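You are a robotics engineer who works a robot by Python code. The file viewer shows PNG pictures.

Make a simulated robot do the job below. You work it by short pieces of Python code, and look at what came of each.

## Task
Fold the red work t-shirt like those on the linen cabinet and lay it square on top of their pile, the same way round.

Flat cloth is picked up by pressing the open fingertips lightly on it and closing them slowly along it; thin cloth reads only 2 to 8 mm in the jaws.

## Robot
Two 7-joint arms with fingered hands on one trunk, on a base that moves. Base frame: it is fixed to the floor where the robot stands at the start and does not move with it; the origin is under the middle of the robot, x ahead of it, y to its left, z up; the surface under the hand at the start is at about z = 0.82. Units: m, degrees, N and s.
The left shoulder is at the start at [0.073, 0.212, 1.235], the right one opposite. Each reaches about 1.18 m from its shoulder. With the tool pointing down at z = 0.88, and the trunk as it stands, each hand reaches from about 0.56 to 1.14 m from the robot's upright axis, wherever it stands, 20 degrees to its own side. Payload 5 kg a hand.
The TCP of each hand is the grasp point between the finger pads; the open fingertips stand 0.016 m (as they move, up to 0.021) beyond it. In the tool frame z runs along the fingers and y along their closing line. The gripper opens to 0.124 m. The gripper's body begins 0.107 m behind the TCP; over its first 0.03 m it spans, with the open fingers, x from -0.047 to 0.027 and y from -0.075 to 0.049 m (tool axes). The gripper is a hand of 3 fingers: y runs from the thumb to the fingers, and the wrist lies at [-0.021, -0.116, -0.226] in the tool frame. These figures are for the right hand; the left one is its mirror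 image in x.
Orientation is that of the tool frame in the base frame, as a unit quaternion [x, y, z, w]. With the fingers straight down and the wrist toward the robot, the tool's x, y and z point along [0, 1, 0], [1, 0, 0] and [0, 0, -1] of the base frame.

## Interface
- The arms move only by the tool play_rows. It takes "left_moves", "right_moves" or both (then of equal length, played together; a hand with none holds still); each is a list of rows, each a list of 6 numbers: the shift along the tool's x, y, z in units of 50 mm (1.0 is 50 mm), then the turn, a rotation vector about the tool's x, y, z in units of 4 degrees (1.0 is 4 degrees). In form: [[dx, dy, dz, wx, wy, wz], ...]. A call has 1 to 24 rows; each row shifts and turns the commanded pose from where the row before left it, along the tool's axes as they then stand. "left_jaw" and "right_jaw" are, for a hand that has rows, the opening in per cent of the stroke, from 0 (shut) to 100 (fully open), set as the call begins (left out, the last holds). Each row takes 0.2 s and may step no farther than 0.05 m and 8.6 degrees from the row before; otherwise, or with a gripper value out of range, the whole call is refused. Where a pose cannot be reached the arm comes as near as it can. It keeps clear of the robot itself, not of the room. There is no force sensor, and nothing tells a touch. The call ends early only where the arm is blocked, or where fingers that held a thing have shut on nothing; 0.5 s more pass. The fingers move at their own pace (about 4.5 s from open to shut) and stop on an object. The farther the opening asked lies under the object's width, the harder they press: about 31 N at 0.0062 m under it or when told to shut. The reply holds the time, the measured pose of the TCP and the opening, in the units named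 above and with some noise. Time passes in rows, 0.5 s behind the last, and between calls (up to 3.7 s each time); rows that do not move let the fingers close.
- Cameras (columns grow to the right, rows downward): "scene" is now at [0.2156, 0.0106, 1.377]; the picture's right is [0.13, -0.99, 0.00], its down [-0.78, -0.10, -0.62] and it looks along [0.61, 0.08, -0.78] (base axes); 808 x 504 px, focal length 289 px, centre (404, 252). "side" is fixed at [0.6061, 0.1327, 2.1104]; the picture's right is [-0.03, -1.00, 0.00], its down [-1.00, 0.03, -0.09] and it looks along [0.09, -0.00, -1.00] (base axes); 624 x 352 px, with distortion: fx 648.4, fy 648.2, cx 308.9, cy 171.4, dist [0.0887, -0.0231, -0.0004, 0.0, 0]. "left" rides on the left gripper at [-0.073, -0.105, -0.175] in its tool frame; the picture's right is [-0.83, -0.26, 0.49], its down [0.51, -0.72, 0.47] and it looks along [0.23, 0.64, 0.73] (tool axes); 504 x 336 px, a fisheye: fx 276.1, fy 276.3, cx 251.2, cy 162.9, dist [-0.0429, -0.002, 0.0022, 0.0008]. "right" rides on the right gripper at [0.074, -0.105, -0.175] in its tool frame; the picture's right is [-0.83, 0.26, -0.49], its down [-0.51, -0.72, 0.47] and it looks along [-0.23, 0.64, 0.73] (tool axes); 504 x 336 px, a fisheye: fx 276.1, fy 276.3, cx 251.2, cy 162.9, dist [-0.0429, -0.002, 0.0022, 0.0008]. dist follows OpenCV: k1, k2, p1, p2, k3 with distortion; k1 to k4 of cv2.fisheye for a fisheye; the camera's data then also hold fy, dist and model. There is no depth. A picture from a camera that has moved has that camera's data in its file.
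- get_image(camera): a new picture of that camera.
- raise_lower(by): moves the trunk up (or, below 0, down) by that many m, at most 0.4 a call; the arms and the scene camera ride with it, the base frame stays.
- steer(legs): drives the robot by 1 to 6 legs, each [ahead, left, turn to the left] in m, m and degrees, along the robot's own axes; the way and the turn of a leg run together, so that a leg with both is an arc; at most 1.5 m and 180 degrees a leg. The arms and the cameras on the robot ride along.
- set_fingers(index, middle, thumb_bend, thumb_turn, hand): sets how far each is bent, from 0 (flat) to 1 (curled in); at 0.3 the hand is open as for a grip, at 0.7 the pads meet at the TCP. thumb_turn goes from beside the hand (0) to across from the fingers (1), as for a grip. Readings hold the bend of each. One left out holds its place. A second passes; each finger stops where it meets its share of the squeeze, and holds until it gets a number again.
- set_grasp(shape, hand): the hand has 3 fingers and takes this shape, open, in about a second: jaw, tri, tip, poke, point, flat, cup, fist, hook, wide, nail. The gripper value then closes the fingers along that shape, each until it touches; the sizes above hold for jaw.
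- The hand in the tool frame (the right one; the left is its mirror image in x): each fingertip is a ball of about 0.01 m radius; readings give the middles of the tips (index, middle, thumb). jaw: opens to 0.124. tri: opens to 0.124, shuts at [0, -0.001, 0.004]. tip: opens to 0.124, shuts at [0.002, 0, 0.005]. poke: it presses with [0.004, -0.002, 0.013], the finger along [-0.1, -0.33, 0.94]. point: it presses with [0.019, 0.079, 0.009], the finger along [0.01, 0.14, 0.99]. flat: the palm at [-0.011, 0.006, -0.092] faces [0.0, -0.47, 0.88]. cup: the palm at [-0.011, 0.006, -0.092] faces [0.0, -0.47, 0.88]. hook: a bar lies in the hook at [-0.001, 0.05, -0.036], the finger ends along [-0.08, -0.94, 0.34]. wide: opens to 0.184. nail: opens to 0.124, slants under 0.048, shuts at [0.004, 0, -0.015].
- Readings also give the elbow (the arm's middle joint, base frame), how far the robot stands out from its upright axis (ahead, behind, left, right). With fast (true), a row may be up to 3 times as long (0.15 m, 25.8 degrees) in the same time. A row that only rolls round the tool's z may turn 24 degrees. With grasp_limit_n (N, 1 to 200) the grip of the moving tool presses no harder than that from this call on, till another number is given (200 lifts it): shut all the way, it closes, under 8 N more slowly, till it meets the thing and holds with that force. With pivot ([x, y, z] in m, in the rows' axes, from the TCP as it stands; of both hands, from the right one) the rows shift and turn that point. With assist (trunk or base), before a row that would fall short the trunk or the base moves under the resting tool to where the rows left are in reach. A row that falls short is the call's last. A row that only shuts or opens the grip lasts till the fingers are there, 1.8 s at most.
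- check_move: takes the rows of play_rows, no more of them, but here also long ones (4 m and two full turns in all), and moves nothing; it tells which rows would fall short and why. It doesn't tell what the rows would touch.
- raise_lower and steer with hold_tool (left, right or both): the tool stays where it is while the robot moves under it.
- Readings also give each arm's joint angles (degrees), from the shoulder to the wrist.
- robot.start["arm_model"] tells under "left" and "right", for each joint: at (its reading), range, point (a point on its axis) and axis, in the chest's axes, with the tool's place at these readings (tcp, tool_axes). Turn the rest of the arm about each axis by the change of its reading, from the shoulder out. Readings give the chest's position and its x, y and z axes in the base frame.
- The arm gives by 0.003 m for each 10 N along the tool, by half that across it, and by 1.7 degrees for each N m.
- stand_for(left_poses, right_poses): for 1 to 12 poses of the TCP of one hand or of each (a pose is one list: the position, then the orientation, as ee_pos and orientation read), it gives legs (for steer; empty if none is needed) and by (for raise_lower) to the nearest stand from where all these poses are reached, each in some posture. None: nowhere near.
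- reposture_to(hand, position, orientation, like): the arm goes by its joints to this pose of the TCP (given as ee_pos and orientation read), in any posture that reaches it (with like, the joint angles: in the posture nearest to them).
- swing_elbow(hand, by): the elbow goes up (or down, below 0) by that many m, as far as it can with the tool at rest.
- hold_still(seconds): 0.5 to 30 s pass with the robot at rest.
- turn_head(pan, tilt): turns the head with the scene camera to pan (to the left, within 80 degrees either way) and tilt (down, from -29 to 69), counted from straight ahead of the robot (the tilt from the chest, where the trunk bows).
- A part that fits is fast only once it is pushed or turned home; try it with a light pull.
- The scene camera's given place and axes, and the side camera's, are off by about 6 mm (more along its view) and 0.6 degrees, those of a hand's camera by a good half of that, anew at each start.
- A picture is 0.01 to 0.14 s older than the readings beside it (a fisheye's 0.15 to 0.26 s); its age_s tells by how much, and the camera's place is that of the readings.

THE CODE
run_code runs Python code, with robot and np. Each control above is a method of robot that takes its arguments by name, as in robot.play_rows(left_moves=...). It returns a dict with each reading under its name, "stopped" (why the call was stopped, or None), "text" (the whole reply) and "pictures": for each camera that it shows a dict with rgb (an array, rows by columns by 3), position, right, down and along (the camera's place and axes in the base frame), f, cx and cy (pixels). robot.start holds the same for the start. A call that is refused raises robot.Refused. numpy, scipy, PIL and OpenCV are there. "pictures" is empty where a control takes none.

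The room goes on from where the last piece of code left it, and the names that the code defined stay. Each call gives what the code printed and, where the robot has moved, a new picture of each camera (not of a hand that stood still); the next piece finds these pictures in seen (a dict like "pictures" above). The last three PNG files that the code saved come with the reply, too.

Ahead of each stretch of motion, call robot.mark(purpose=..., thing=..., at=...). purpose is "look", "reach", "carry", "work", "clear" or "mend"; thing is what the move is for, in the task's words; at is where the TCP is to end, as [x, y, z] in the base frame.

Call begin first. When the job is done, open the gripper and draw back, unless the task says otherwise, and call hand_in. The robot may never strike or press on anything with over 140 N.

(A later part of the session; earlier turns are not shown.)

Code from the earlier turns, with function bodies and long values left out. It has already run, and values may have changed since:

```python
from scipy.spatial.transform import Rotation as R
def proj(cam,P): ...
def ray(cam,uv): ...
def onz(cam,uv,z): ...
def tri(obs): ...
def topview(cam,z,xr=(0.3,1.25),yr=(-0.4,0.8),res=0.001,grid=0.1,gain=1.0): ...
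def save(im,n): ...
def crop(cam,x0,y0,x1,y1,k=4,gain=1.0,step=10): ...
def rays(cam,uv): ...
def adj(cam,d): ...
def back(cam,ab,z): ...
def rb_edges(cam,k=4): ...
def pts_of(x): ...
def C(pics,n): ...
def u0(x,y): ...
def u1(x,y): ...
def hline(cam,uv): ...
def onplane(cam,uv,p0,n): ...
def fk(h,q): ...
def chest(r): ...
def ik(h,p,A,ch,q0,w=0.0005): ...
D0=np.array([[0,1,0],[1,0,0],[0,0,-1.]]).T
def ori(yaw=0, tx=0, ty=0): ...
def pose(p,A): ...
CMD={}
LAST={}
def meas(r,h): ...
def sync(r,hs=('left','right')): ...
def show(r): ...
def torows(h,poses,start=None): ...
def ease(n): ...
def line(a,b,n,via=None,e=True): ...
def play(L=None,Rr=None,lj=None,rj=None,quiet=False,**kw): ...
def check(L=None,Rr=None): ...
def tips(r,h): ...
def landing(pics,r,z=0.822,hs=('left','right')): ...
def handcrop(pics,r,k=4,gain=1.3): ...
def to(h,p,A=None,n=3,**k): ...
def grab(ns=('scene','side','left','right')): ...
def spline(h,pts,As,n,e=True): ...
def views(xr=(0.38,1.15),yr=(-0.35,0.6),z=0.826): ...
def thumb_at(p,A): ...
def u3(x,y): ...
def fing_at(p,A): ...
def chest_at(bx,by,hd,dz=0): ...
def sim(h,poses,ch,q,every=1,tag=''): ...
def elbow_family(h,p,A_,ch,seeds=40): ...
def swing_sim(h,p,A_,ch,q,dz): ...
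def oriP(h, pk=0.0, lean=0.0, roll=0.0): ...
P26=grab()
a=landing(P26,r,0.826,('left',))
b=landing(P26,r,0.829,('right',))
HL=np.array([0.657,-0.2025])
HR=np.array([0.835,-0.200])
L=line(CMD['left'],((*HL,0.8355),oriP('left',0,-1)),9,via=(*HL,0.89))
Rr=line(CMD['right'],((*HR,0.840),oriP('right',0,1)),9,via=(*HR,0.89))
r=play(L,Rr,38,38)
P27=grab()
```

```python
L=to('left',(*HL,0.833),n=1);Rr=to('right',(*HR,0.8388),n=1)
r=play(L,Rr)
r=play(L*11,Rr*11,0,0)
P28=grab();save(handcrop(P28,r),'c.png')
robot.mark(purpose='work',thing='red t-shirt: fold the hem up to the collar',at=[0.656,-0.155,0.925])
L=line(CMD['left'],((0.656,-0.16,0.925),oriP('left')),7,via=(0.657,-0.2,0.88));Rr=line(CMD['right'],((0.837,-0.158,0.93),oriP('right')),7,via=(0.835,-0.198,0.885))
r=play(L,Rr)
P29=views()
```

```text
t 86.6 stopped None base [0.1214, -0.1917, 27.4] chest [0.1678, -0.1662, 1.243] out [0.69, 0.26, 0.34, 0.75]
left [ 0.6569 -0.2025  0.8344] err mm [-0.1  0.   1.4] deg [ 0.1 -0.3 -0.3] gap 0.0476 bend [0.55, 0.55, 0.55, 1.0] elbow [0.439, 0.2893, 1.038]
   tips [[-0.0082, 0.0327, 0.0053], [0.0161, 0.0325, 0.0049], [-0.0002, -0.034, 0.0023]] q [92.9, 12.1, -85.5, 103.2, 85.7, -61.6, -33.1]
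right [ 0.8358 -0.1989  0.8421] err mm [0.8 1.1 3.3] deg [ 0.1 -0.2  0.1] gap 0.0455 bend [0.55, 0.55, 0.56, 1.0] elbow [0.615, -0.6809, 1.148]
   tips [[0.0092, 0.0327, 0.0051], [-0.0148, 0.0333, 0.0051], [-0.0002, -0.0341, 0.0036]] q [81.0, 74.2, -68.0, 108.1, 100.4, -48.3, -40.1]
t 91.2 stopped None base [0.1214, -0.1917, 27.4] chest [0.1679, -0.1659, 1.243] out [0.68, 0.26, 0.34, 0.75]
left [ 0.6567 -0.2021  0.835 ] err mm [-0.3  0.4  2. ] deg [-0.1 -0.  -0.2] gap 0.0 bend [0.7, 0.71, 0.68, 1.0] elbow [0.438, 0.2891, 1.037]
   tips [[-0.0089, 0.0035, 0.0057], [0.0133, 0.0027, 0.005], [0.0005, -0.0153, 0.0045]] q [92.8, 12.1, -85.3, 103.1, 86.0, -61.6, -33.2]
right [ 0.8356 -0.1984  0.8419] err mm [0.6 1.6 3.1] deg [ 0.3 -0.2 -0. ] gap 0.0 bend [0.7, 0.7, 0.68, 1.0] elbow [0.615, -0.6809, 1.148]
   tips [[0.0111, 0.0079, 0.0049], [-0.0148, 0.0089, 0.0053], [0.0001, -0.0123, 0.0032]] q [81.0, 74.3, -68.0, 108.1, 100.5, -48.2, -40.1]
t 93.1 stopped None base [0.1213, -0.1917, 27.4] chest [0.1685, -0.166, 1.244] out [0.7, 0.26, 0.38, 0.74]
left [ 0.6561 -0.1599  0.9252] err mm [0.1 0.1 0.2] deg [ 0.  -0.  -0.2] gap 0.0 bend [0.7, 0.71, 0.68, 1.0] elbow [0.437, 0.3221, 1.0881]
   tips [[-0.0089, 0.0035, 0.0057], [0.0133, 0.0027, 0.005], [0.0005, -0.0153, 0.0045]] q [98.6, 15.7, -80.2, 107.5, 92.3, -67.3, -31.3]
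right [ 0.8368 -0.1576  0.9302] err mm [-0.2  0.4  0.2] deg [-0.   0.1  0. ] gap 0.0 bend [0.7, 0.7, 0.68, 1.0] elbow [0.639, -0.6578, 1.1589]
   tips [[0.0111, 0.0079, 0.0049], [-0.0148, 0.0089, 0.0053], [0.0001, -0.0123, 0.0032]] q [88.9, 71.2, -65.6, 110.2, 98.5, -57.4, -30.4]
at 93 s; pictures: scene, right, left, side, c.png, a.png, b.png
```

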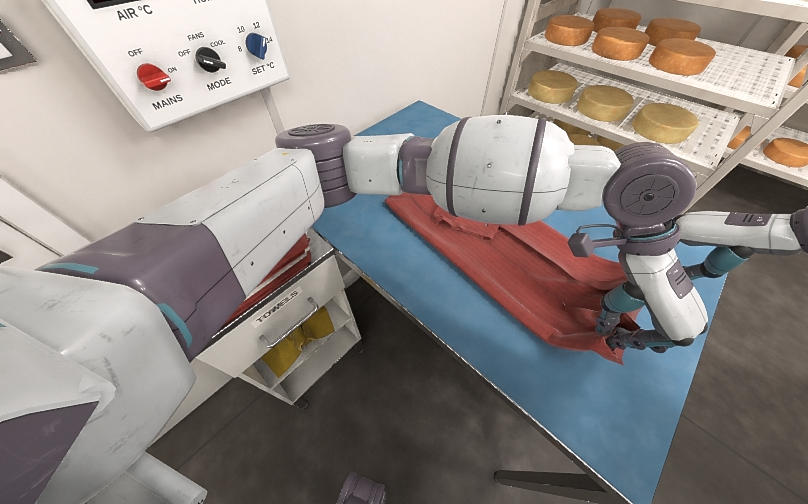

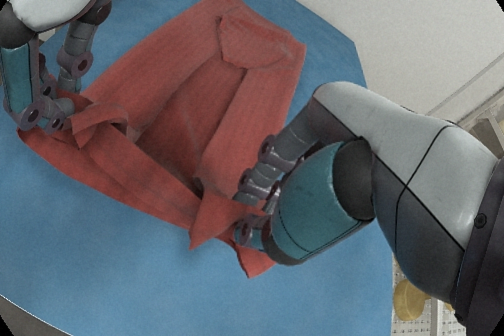

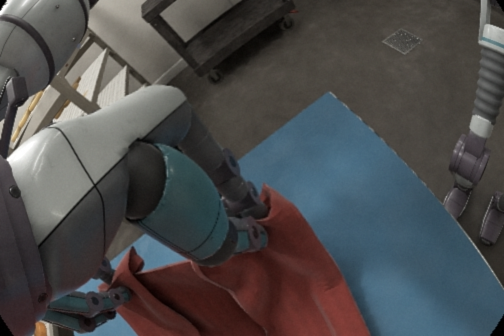

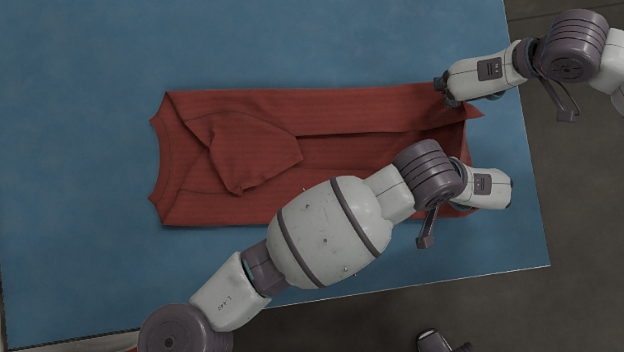

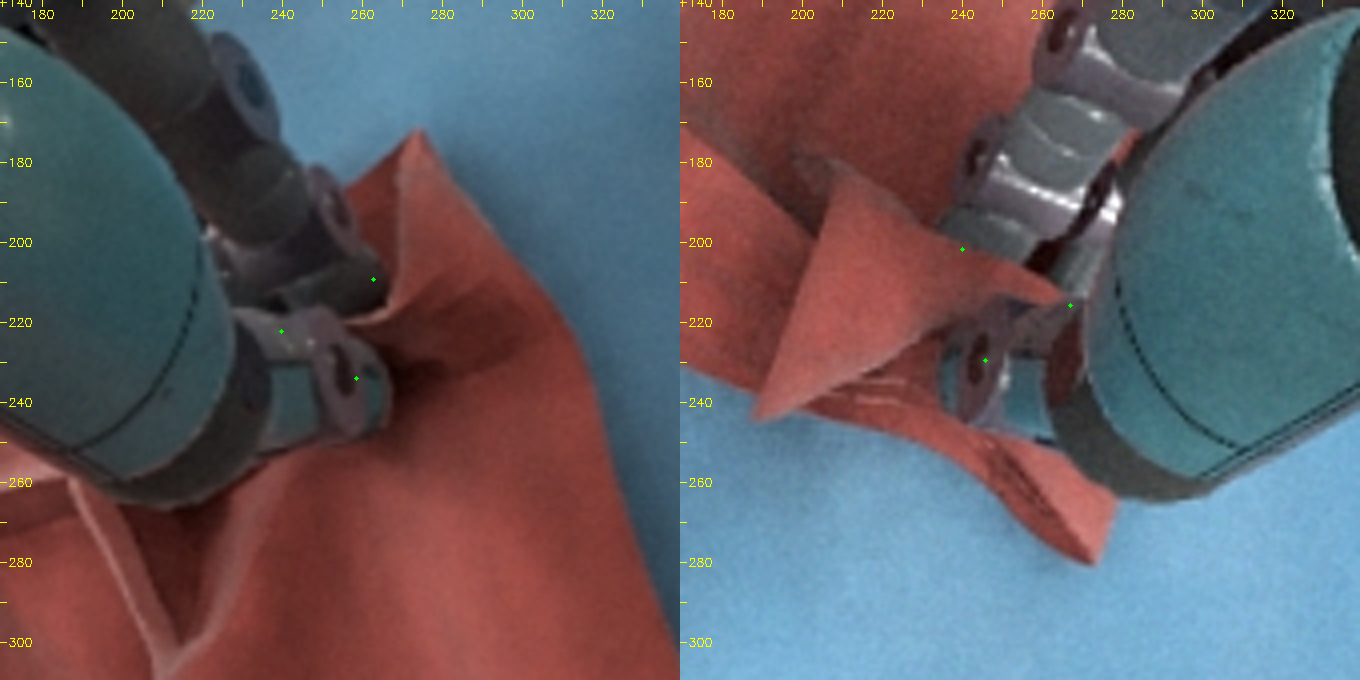

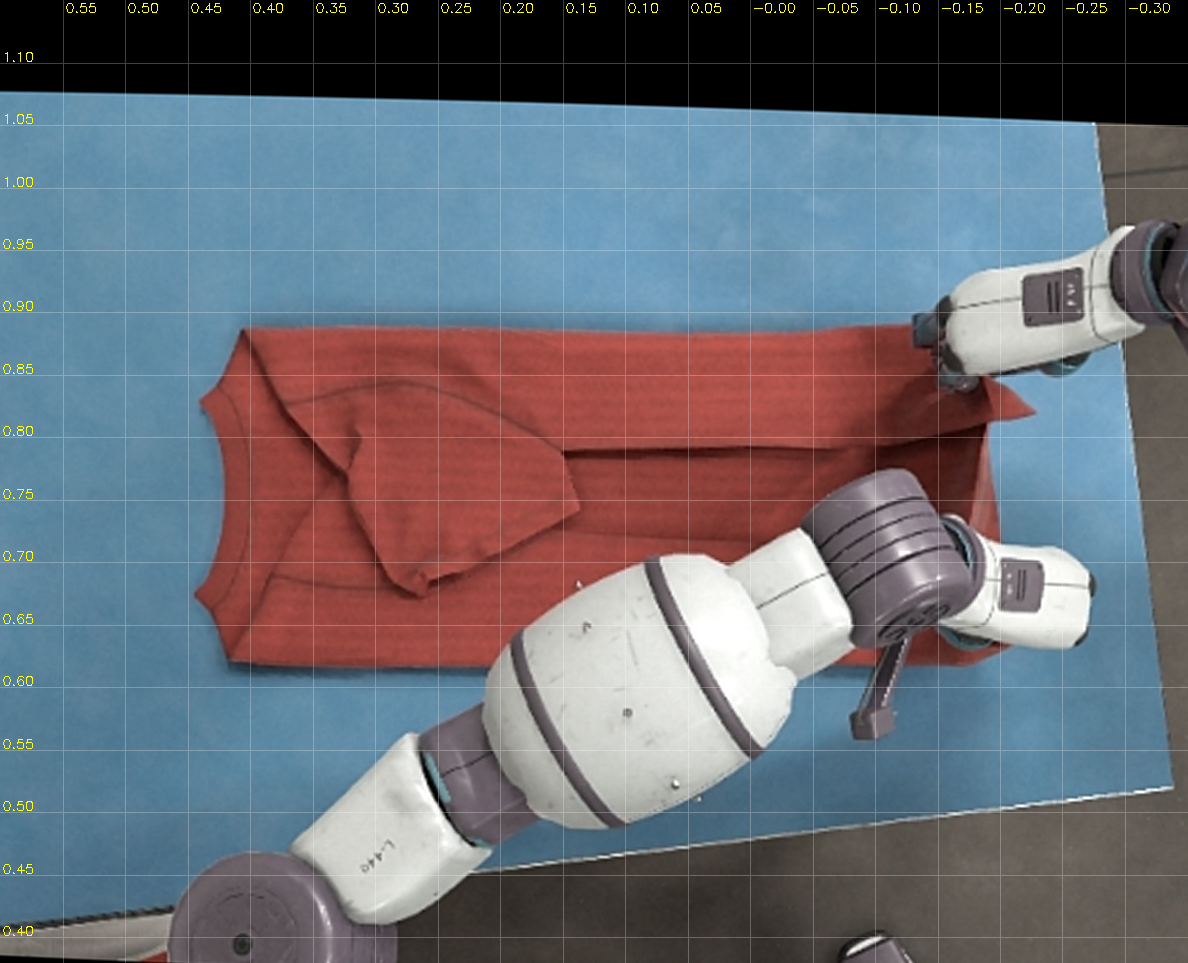

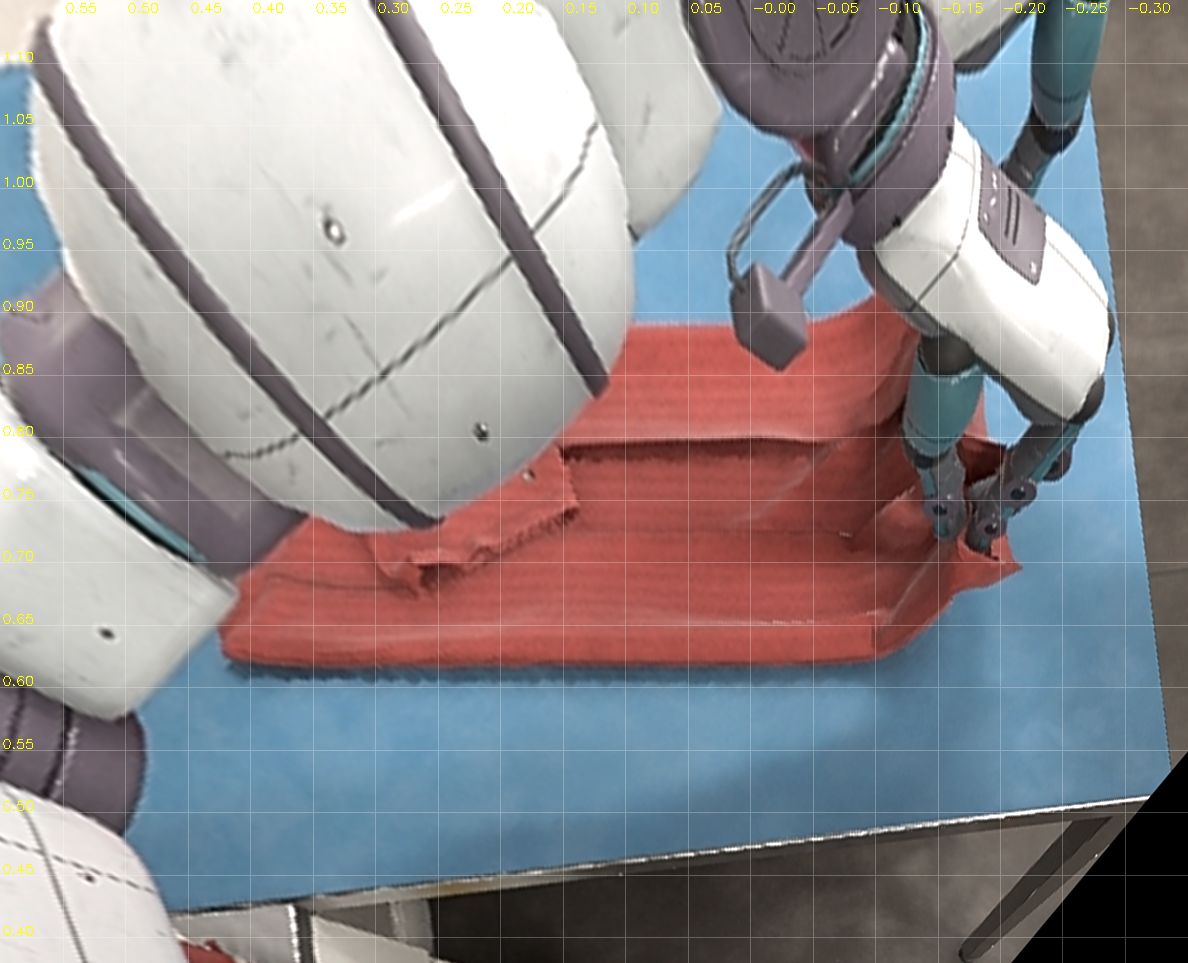

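```python
save(crop(P29['right'],0,40,330,300,4,1.3),'a.png')
save(crop(P29['left'],20,150,380,336,4,1.4),'b.png')
save(crop(P29['scene'],500,220,740,400,5,1.3),'c.png')
```

```text
at 93 s; pictures: a.png, b.png, c.png
```

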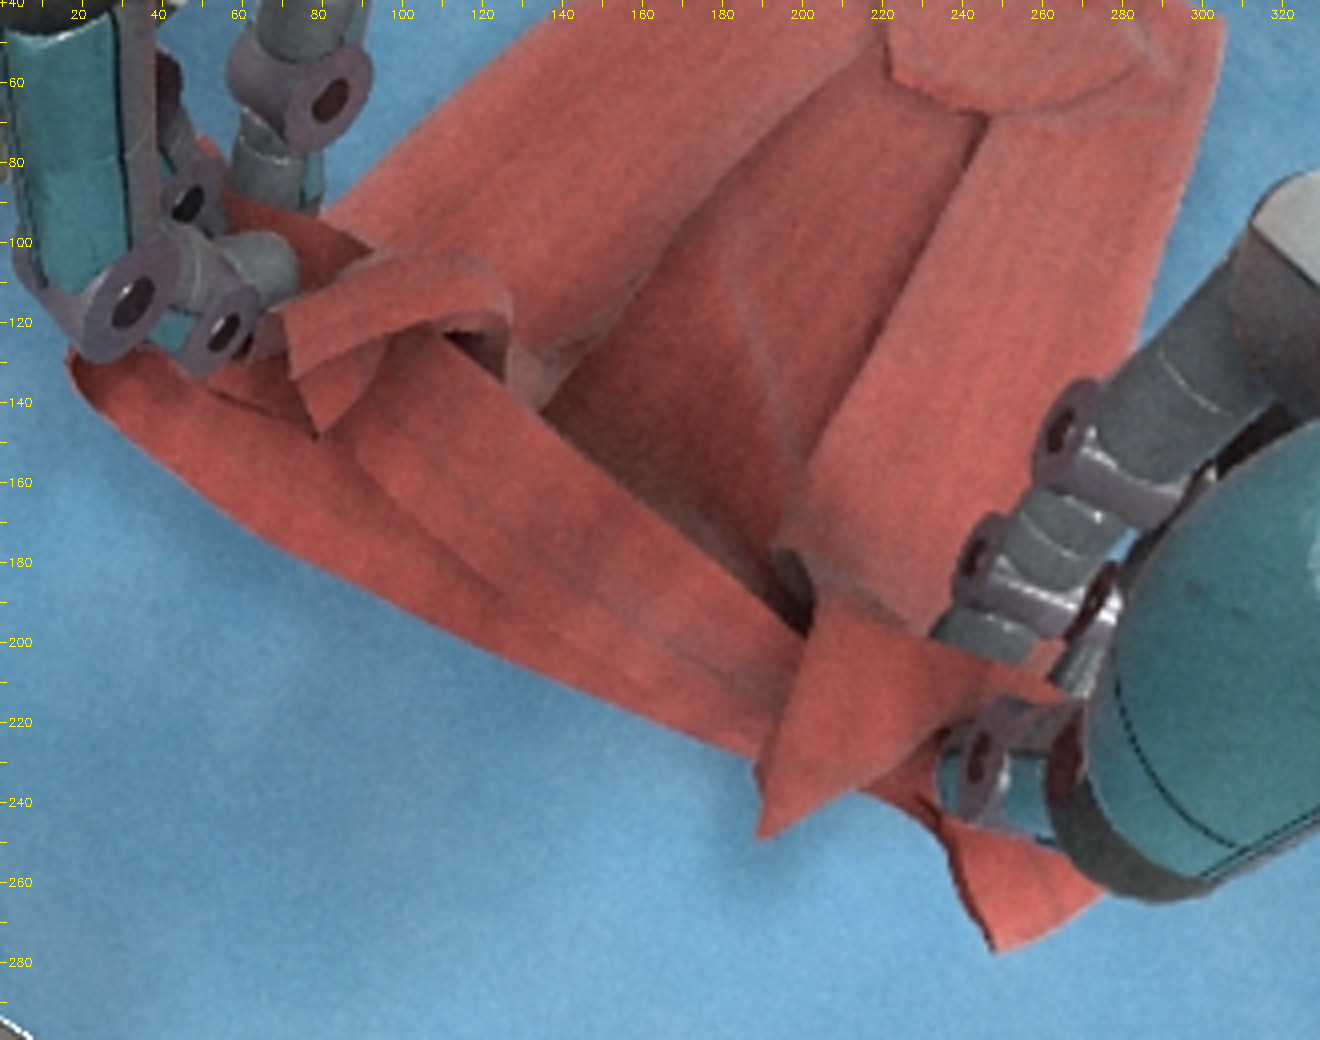

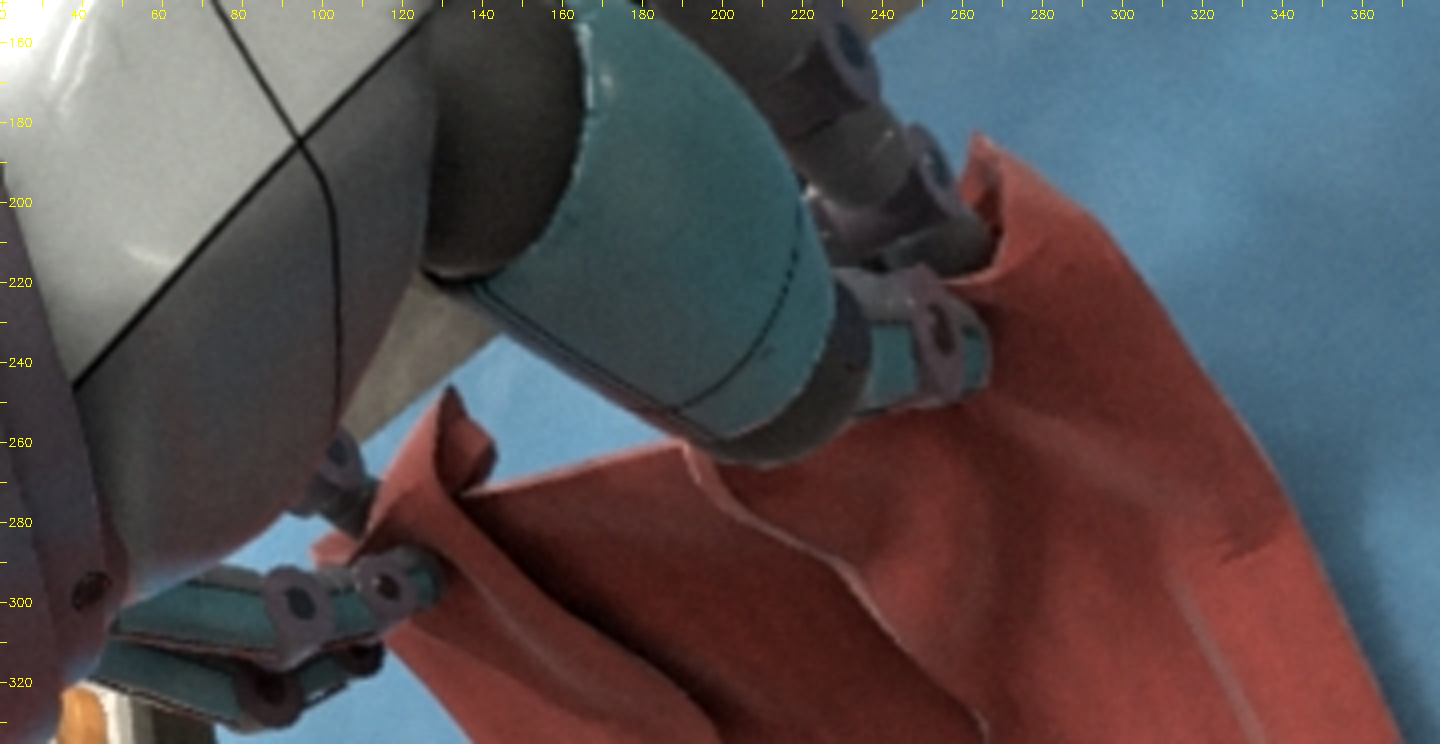

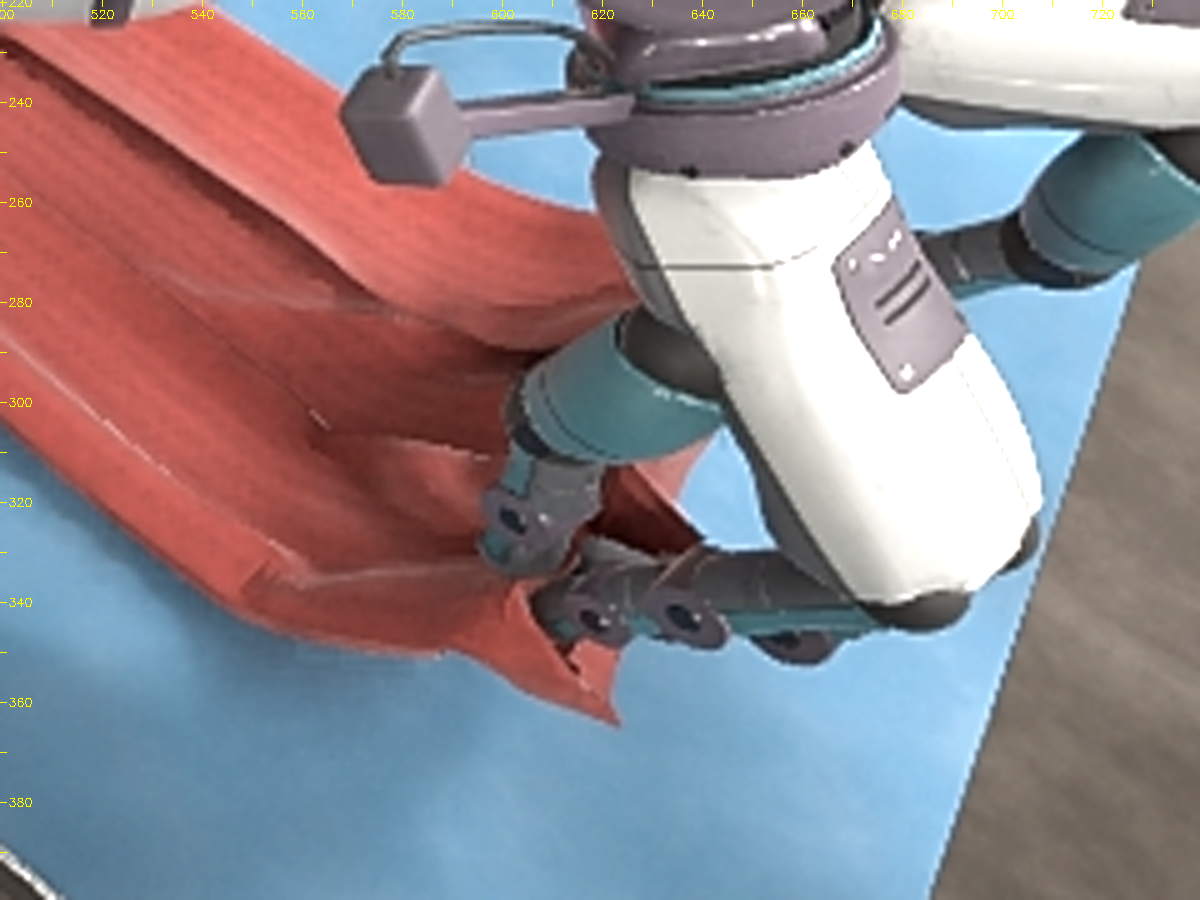

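```python
robot.mark(purpose='work',thing='red t-shirt: fold the hem up to the collar',at=[0.658,0.30,0.925])
pp=[(-0.04,1.03),(0.09,1.103),(0.205,1.03),(0.30,0.925)]
L=spline('left',[(0.657+0.001*i,y,z) for i,(y,z) in enumerate(pp)],[oriP('left',0,l) for l in (-2,-5,-9,-12)],22)
Rr=spline('right',[(0.839+0.001*i,y+0.003,z+0.004) for i,(y,z) in enumerate(pp)],[oriP('right',0,l) for l in (-2,-4,-6,-8)],22)
print(np.abs(np.array(torows('left',L))[:,:3]).max(),np.linalg.norm(np.array(torows('left',L))[:,:3],axis=1).max())
check(L,Rr)
r=play(L,Rr)
P30=views()
```

```text
0.5887349669805354 0.7193599124053984
every row is in reach
left fingertips at the last pose, as now bent (base frame): [[0.651, 0.296, 0.921], [0.673, 0.296, 0.921], [0.66, 0.315, 0.918]]
right fingertips at the last pose, as now bent (base frame): [[0.831, 0.311, 0.923], [0.857, 0.312, 0.923], [0.842, 0.29, 0.928]]
t 98.5 stopped None base [0.1214, -0.1918, 27.4] chest [0.1691, -0.1661, 1.2424] out [0.93, 0.26, 0.61, 0.39]
left [0.6601 0.3    0.9246] err mm [ 0.1  0.  -0.4] deg [-0.1 -0.1 -0.1] gap 0.0 bend [0.7, 0.71, 0.68, 1.0] elbow [0.2391, 0.4612, 1.09]
   tips [[-0.0089, 0.0035, 0.0057], [0.0133, 0.0027, 0.005], [0.0005, -0.0153, 0.0045]] q [92.1, 44.2, -63.0, 81.7, 119.8, -90.2, -83.0]
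right [0.8428 0.3034 0.9292] err mm [0.8 0.4 0.2] deg [ 0.1 -0.2 -0.1] gap 0.0 bend [0.7, 0.7, 0.68, 1.0] elbow [0.732, -0.2019, 1.14]
   tips [[0.0111, 0.0079, 0.0049], [-0.0148, 0.0089, 0.0053], [0.0001, -0.0123, 0.0032]] q [105.3, 14.0, -75.8, 65.6, 81.0, -66.6, -13.9]
at 99 s; pictures: scene, right, left, side, a.png, b.png
```

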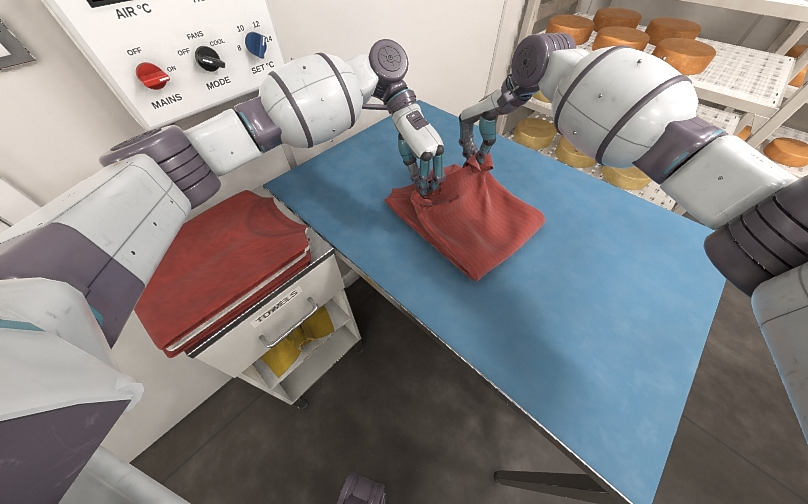

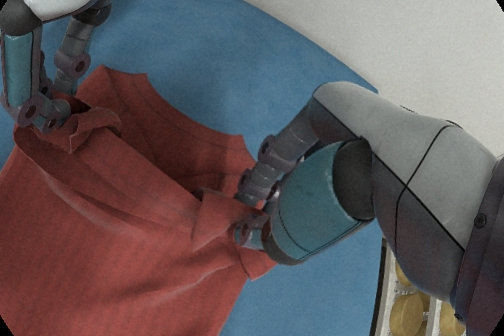

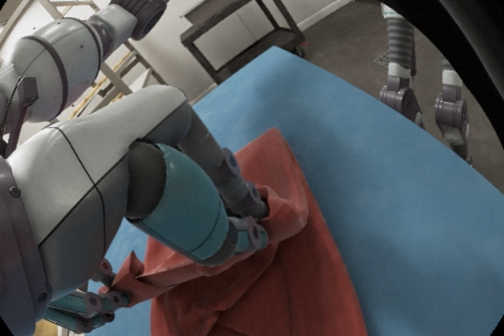

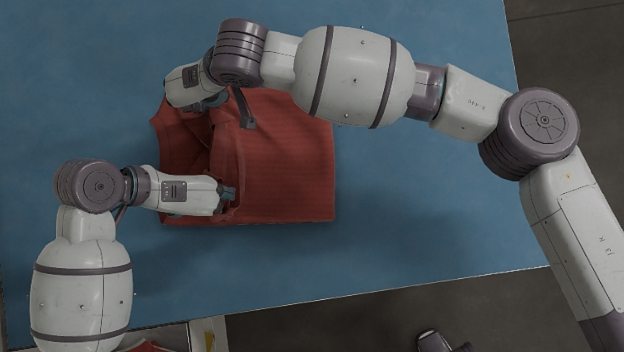

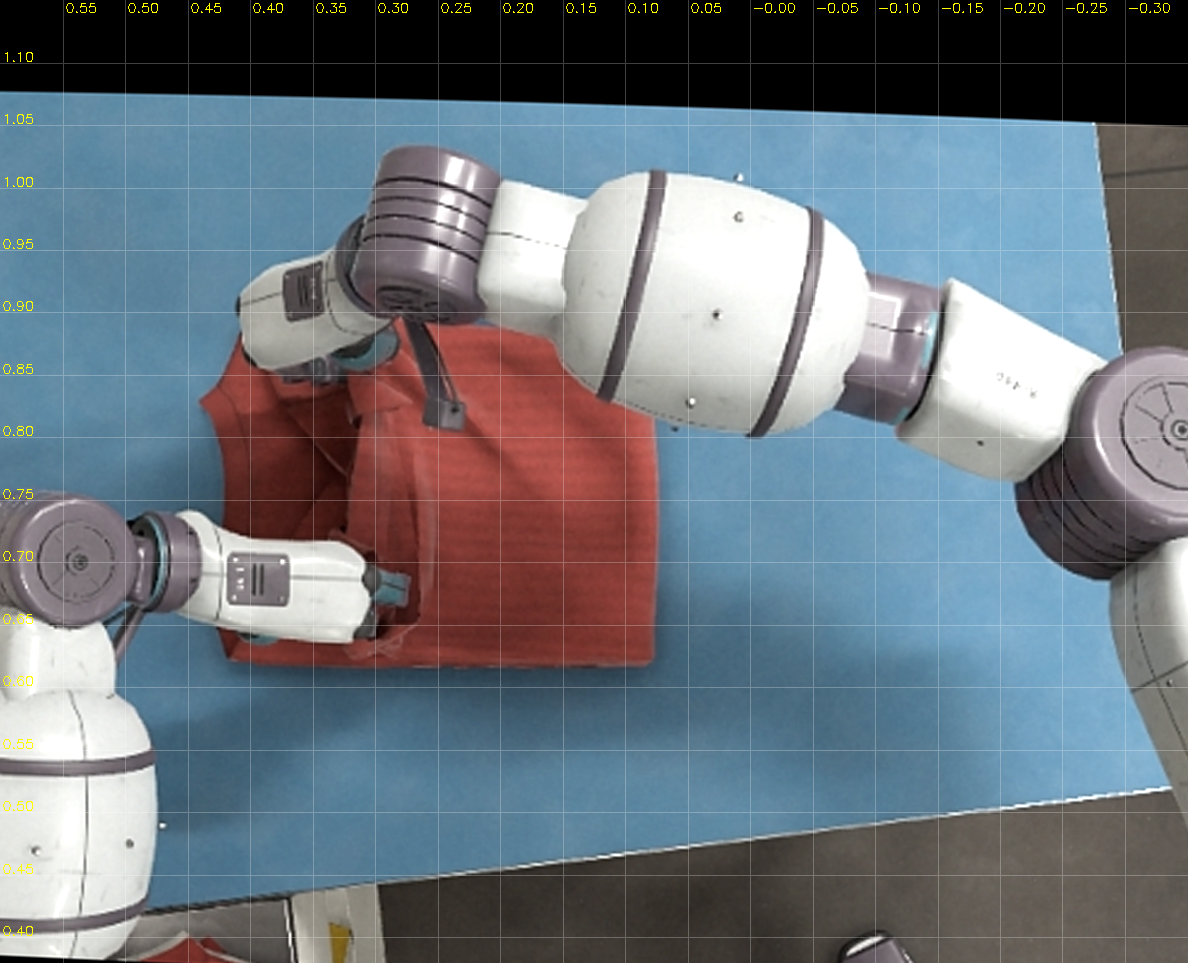

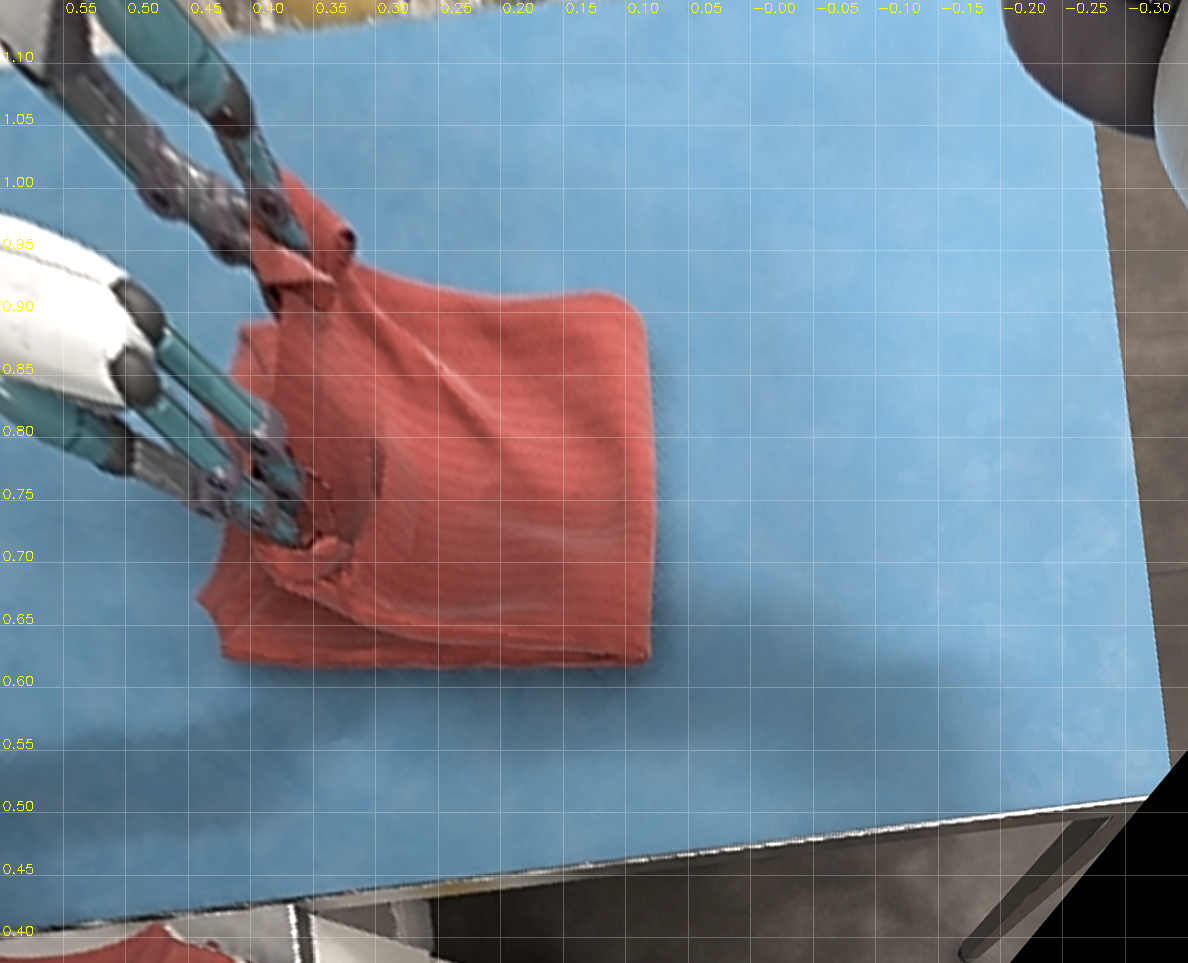

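```python
def rot_cam(cam,ang=6.5):
    M=R.from_euler('z',-ang,degrees=True).as_matrix();c=dict(cam)
    for k in ('position','right','down','along'): c[k]=M@cam[k]
    return c
s30=C(P30,'scene')
save(topview(rot_cam(s30),0.866,xr=(0.03,0.55),yr=(0.25,0.70),res=0.0005,gain=1.5,grid=0.05),'a.png')
save(crop(P30['scene'],110,170,350,380,5,1.4),'b.png')
```

```text
at 99 s; pictures: a.png, b.png
```

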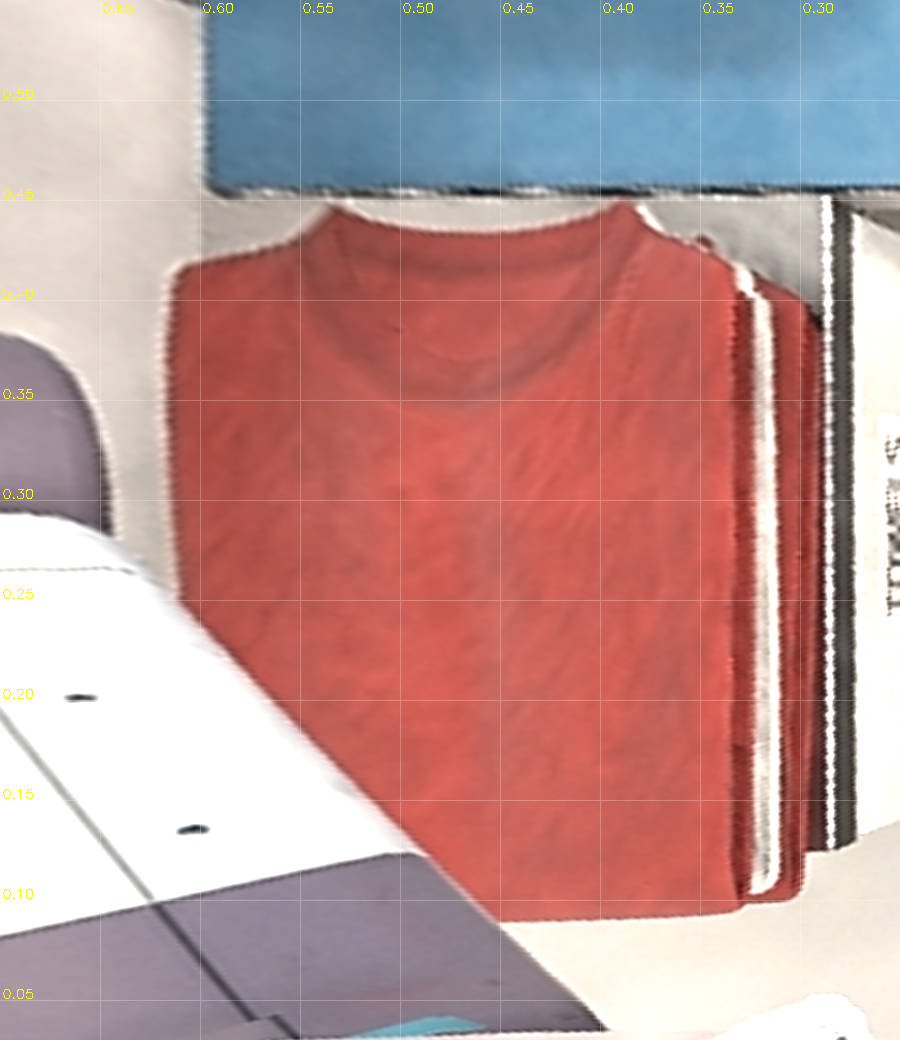

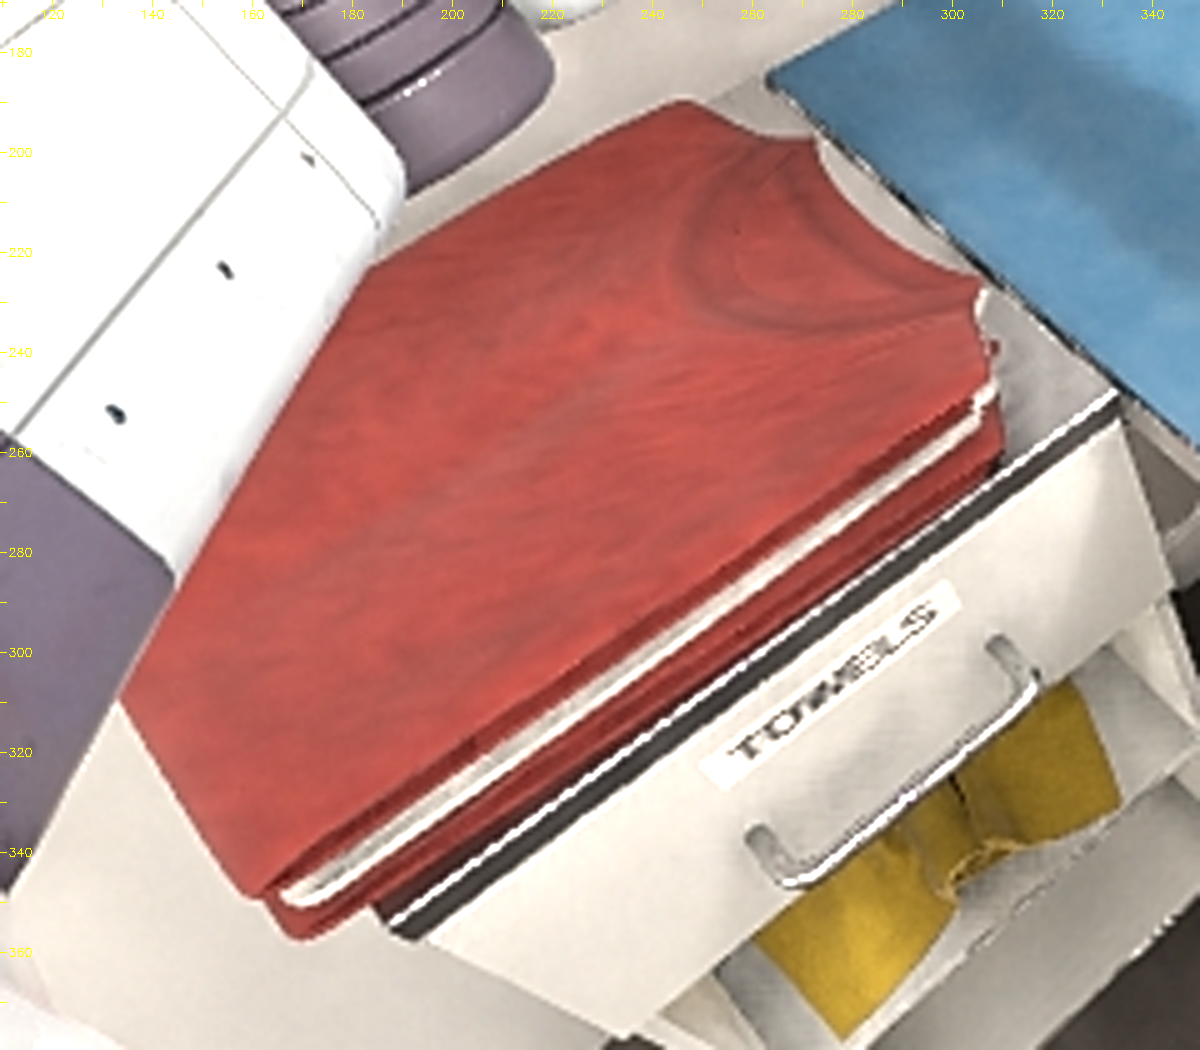

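```python
robot.mark(purpose='work',thing='red t-shirt: fold the hem up to the collar',at=[0.660,0.336,0.872])
L=line(CMD['left'],((0.660,0.334,0.872),oriP('left',0,-14)),6)
Rr=line(CMD['right'],((0.843,0.339,0.877),oriP('right',0,-10)),6)
r=play(L,Rr)
P31=views()
```

```text
t 100.6 stopped None base [0.1214, -0.1917, 27.4] chest [0.169, -0.1659, 1.2425] out [0.95, 0.26, 0.6, 0.33]
left [0.6602 0.3339 0.8719] err mm [ 0.2 -0.1 -0.1] deg [ 0.3 -0.2 -0.1] gap 0.0 bend [0.7, 0.71, 0.68, 1.0] elbow [0.2401, 0.454, 1.07]
   tips [[-0.0089, 0.0035, 0.0057], [0.0133, 0.0027, 0.005], [0.0005, -0.0153, 0.0045]] q [89.1, 43.1, -62.5, 74.3, 119.2, -91.8, -90.5]
right [0.8429 0.3393 0.877 ] err mm [-0.1  0.3  0. ] deg [ 0.2 -0.  -0.1] gap 0.0 bend [0.7, 0.7, 0.68, 1.0] elbow [0.7089, -0.1521, 1.1251]
   tips [[0.0111, 0.0079, 0.0049], [-0.0148, 0.0089, 0.0053], [0.0001, -0.0123, 0.0032]] q [103.8, 7.4, -77.6, 55.2, 80.7, -64.4, -17.8]
at 101 s; pictures: scene, right, left, side, a.png, b.png
```

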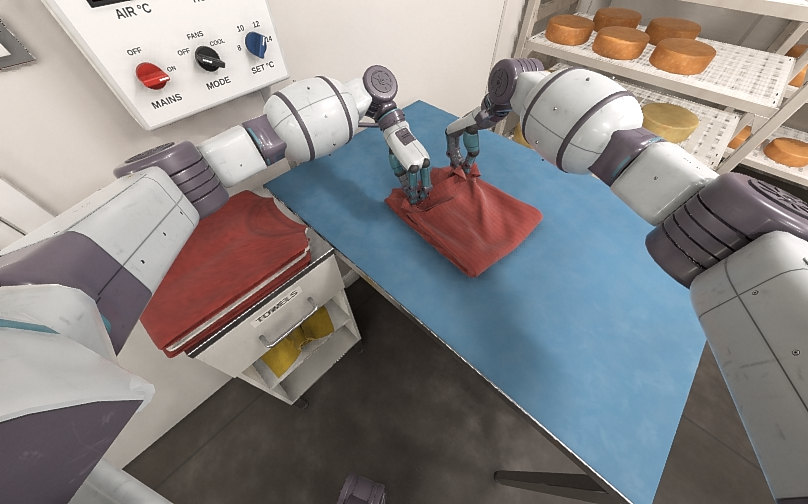

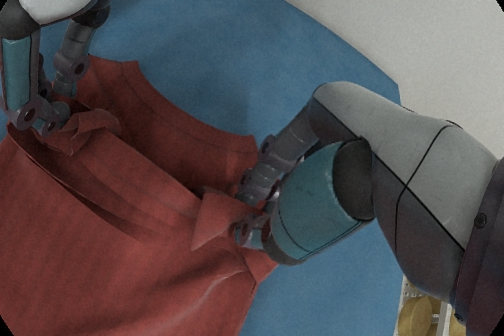

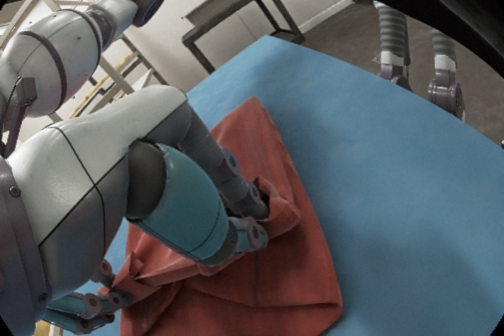

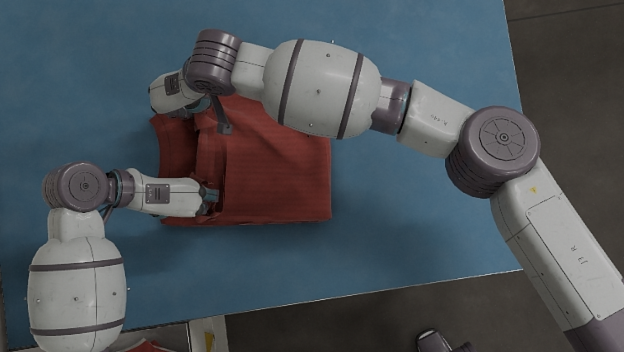

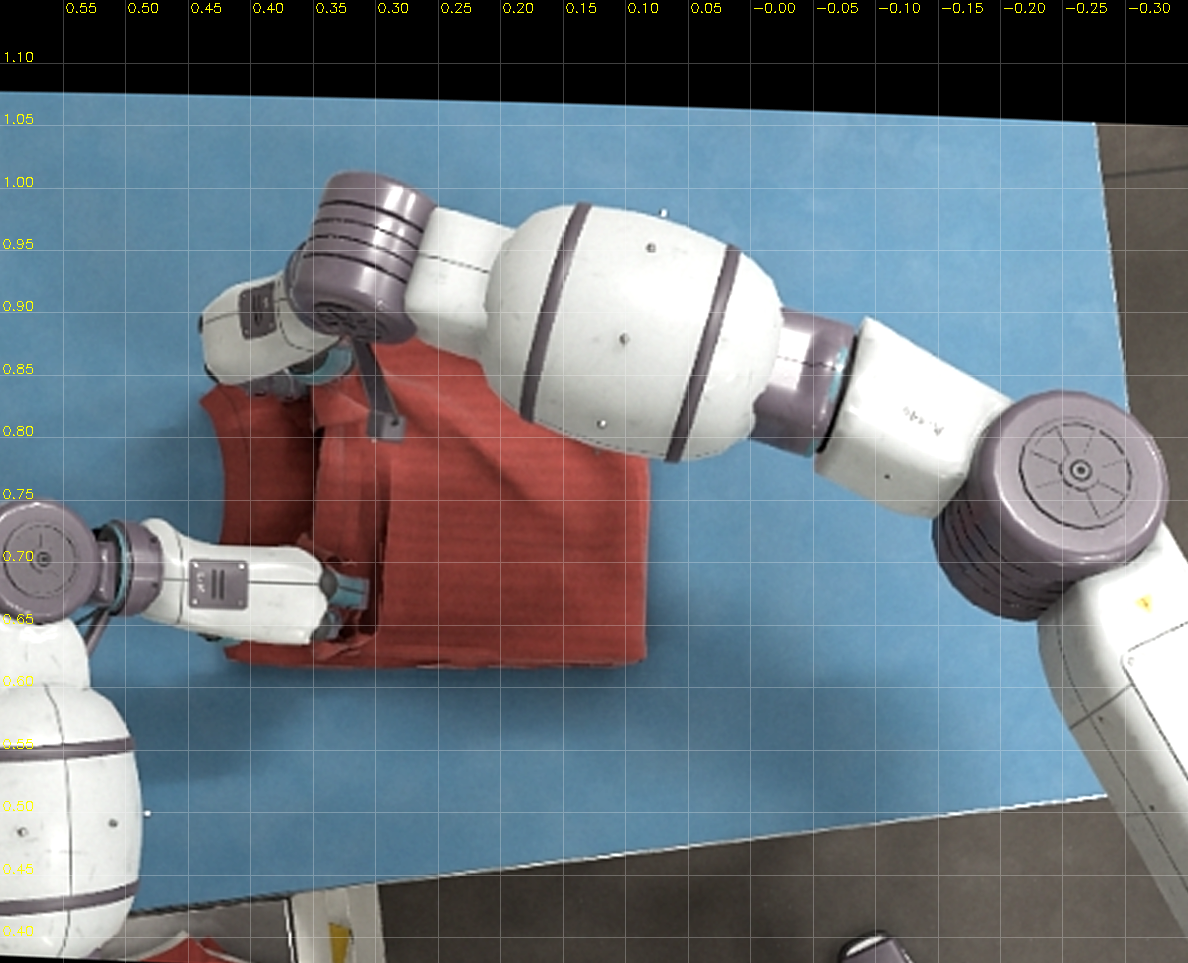

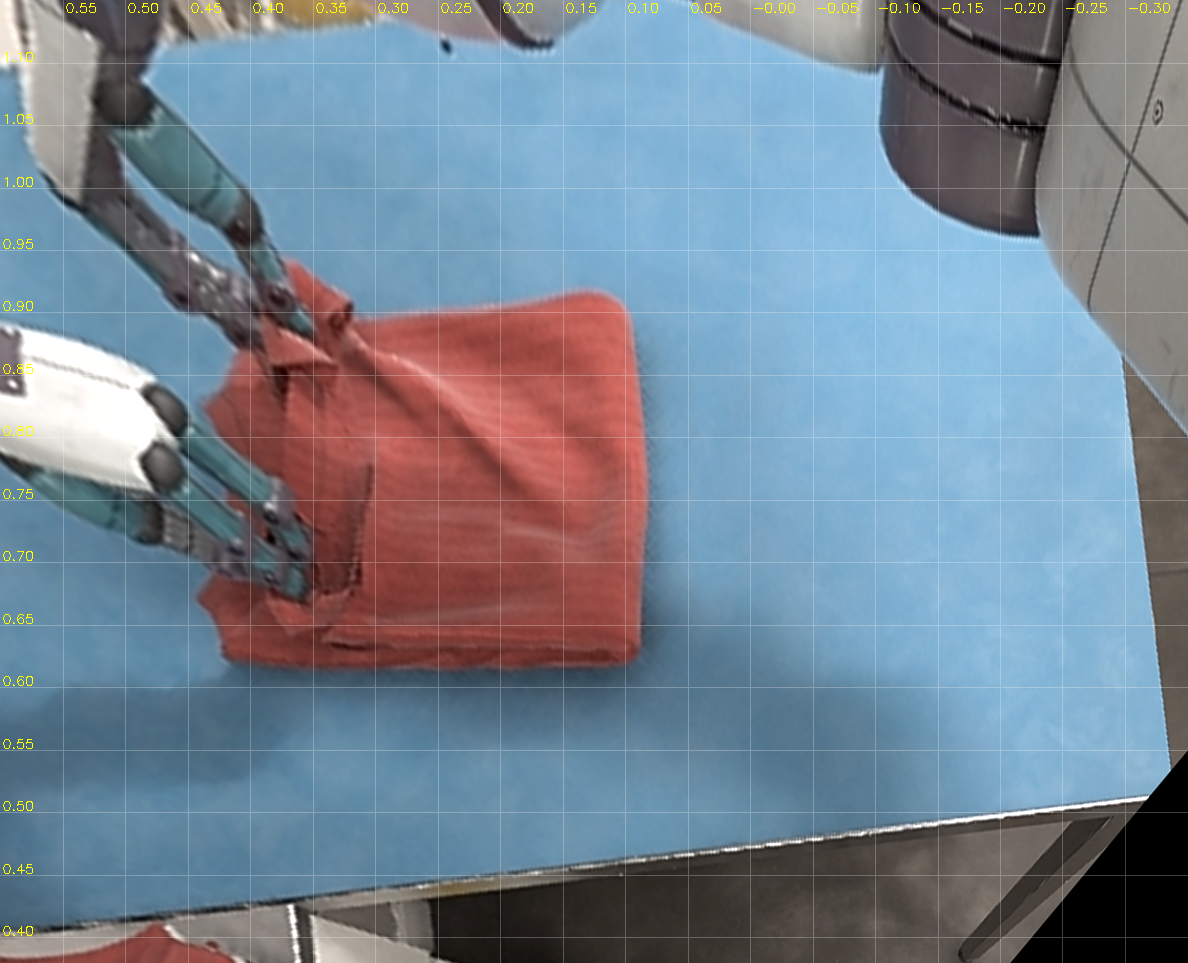

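```python
robot.mark(purpose='clear',thing='hem of the red t-shirt',at=[0.660,0.345,0.885])
L=line(CMD['left'],((0.660,0.338,0.874),oriP('left',0,-10)),7)
Rr=line(CMD['right'],((0.843,0.341,0.879),oriP('right',0,-6)),7)
r=play(L,Rr,45,45)
P32=views();save(np.hstack([crop(P32['left'],60,100,340,336,2,1.4),crop(P32['right'],20,70,300,306,2,1.4)]),'c.png')
```

```text
t 103.0 stopped None base [0.1213, -0.1917, 27.4] chest [0.1686, -0.1663, 1.2436] out [0.96, 0.26, 0.61, 0.35]
left [0.6596 0.3383 0.8745] err mm [-0.4  0.3  0.5] deg [-0.1  0.3 -0. ] gap 0.0556 bend [0.52, 0.52, 0.52, 1.0] elbow [0.24, 0.4571, 1.081]
   tips [[-0.0079, 0.038, 0.0048], [0.0158, 0.0371, 0.0048], [-0.0001, -0.0398, 0.004]] q [90.7, 43.6, -64.6, 75.7, 117.0, -91.0, -89.2]
right [0.8433 0.3411 0.8788] err mm [ 0.3  0.1 -0.2] deg [-0.1  0.1 -0. ] gap 0.0563 bend [0.52, 0.52, 0.52, 1.0] elbow [0.7121, -0.1659, 1.118]
   tips [[0.009, 0.0383, 0.0051], [-0.0161, 0.0384, 0.005], [-0.0002, -0.0395, 0.0033]] q [102.5, 9.1, -76.4, 57.5, 80.6, -61.6, -18.0]
at 103 s; pictures: scene, right, left, side, a.png, b.png, c.png
```

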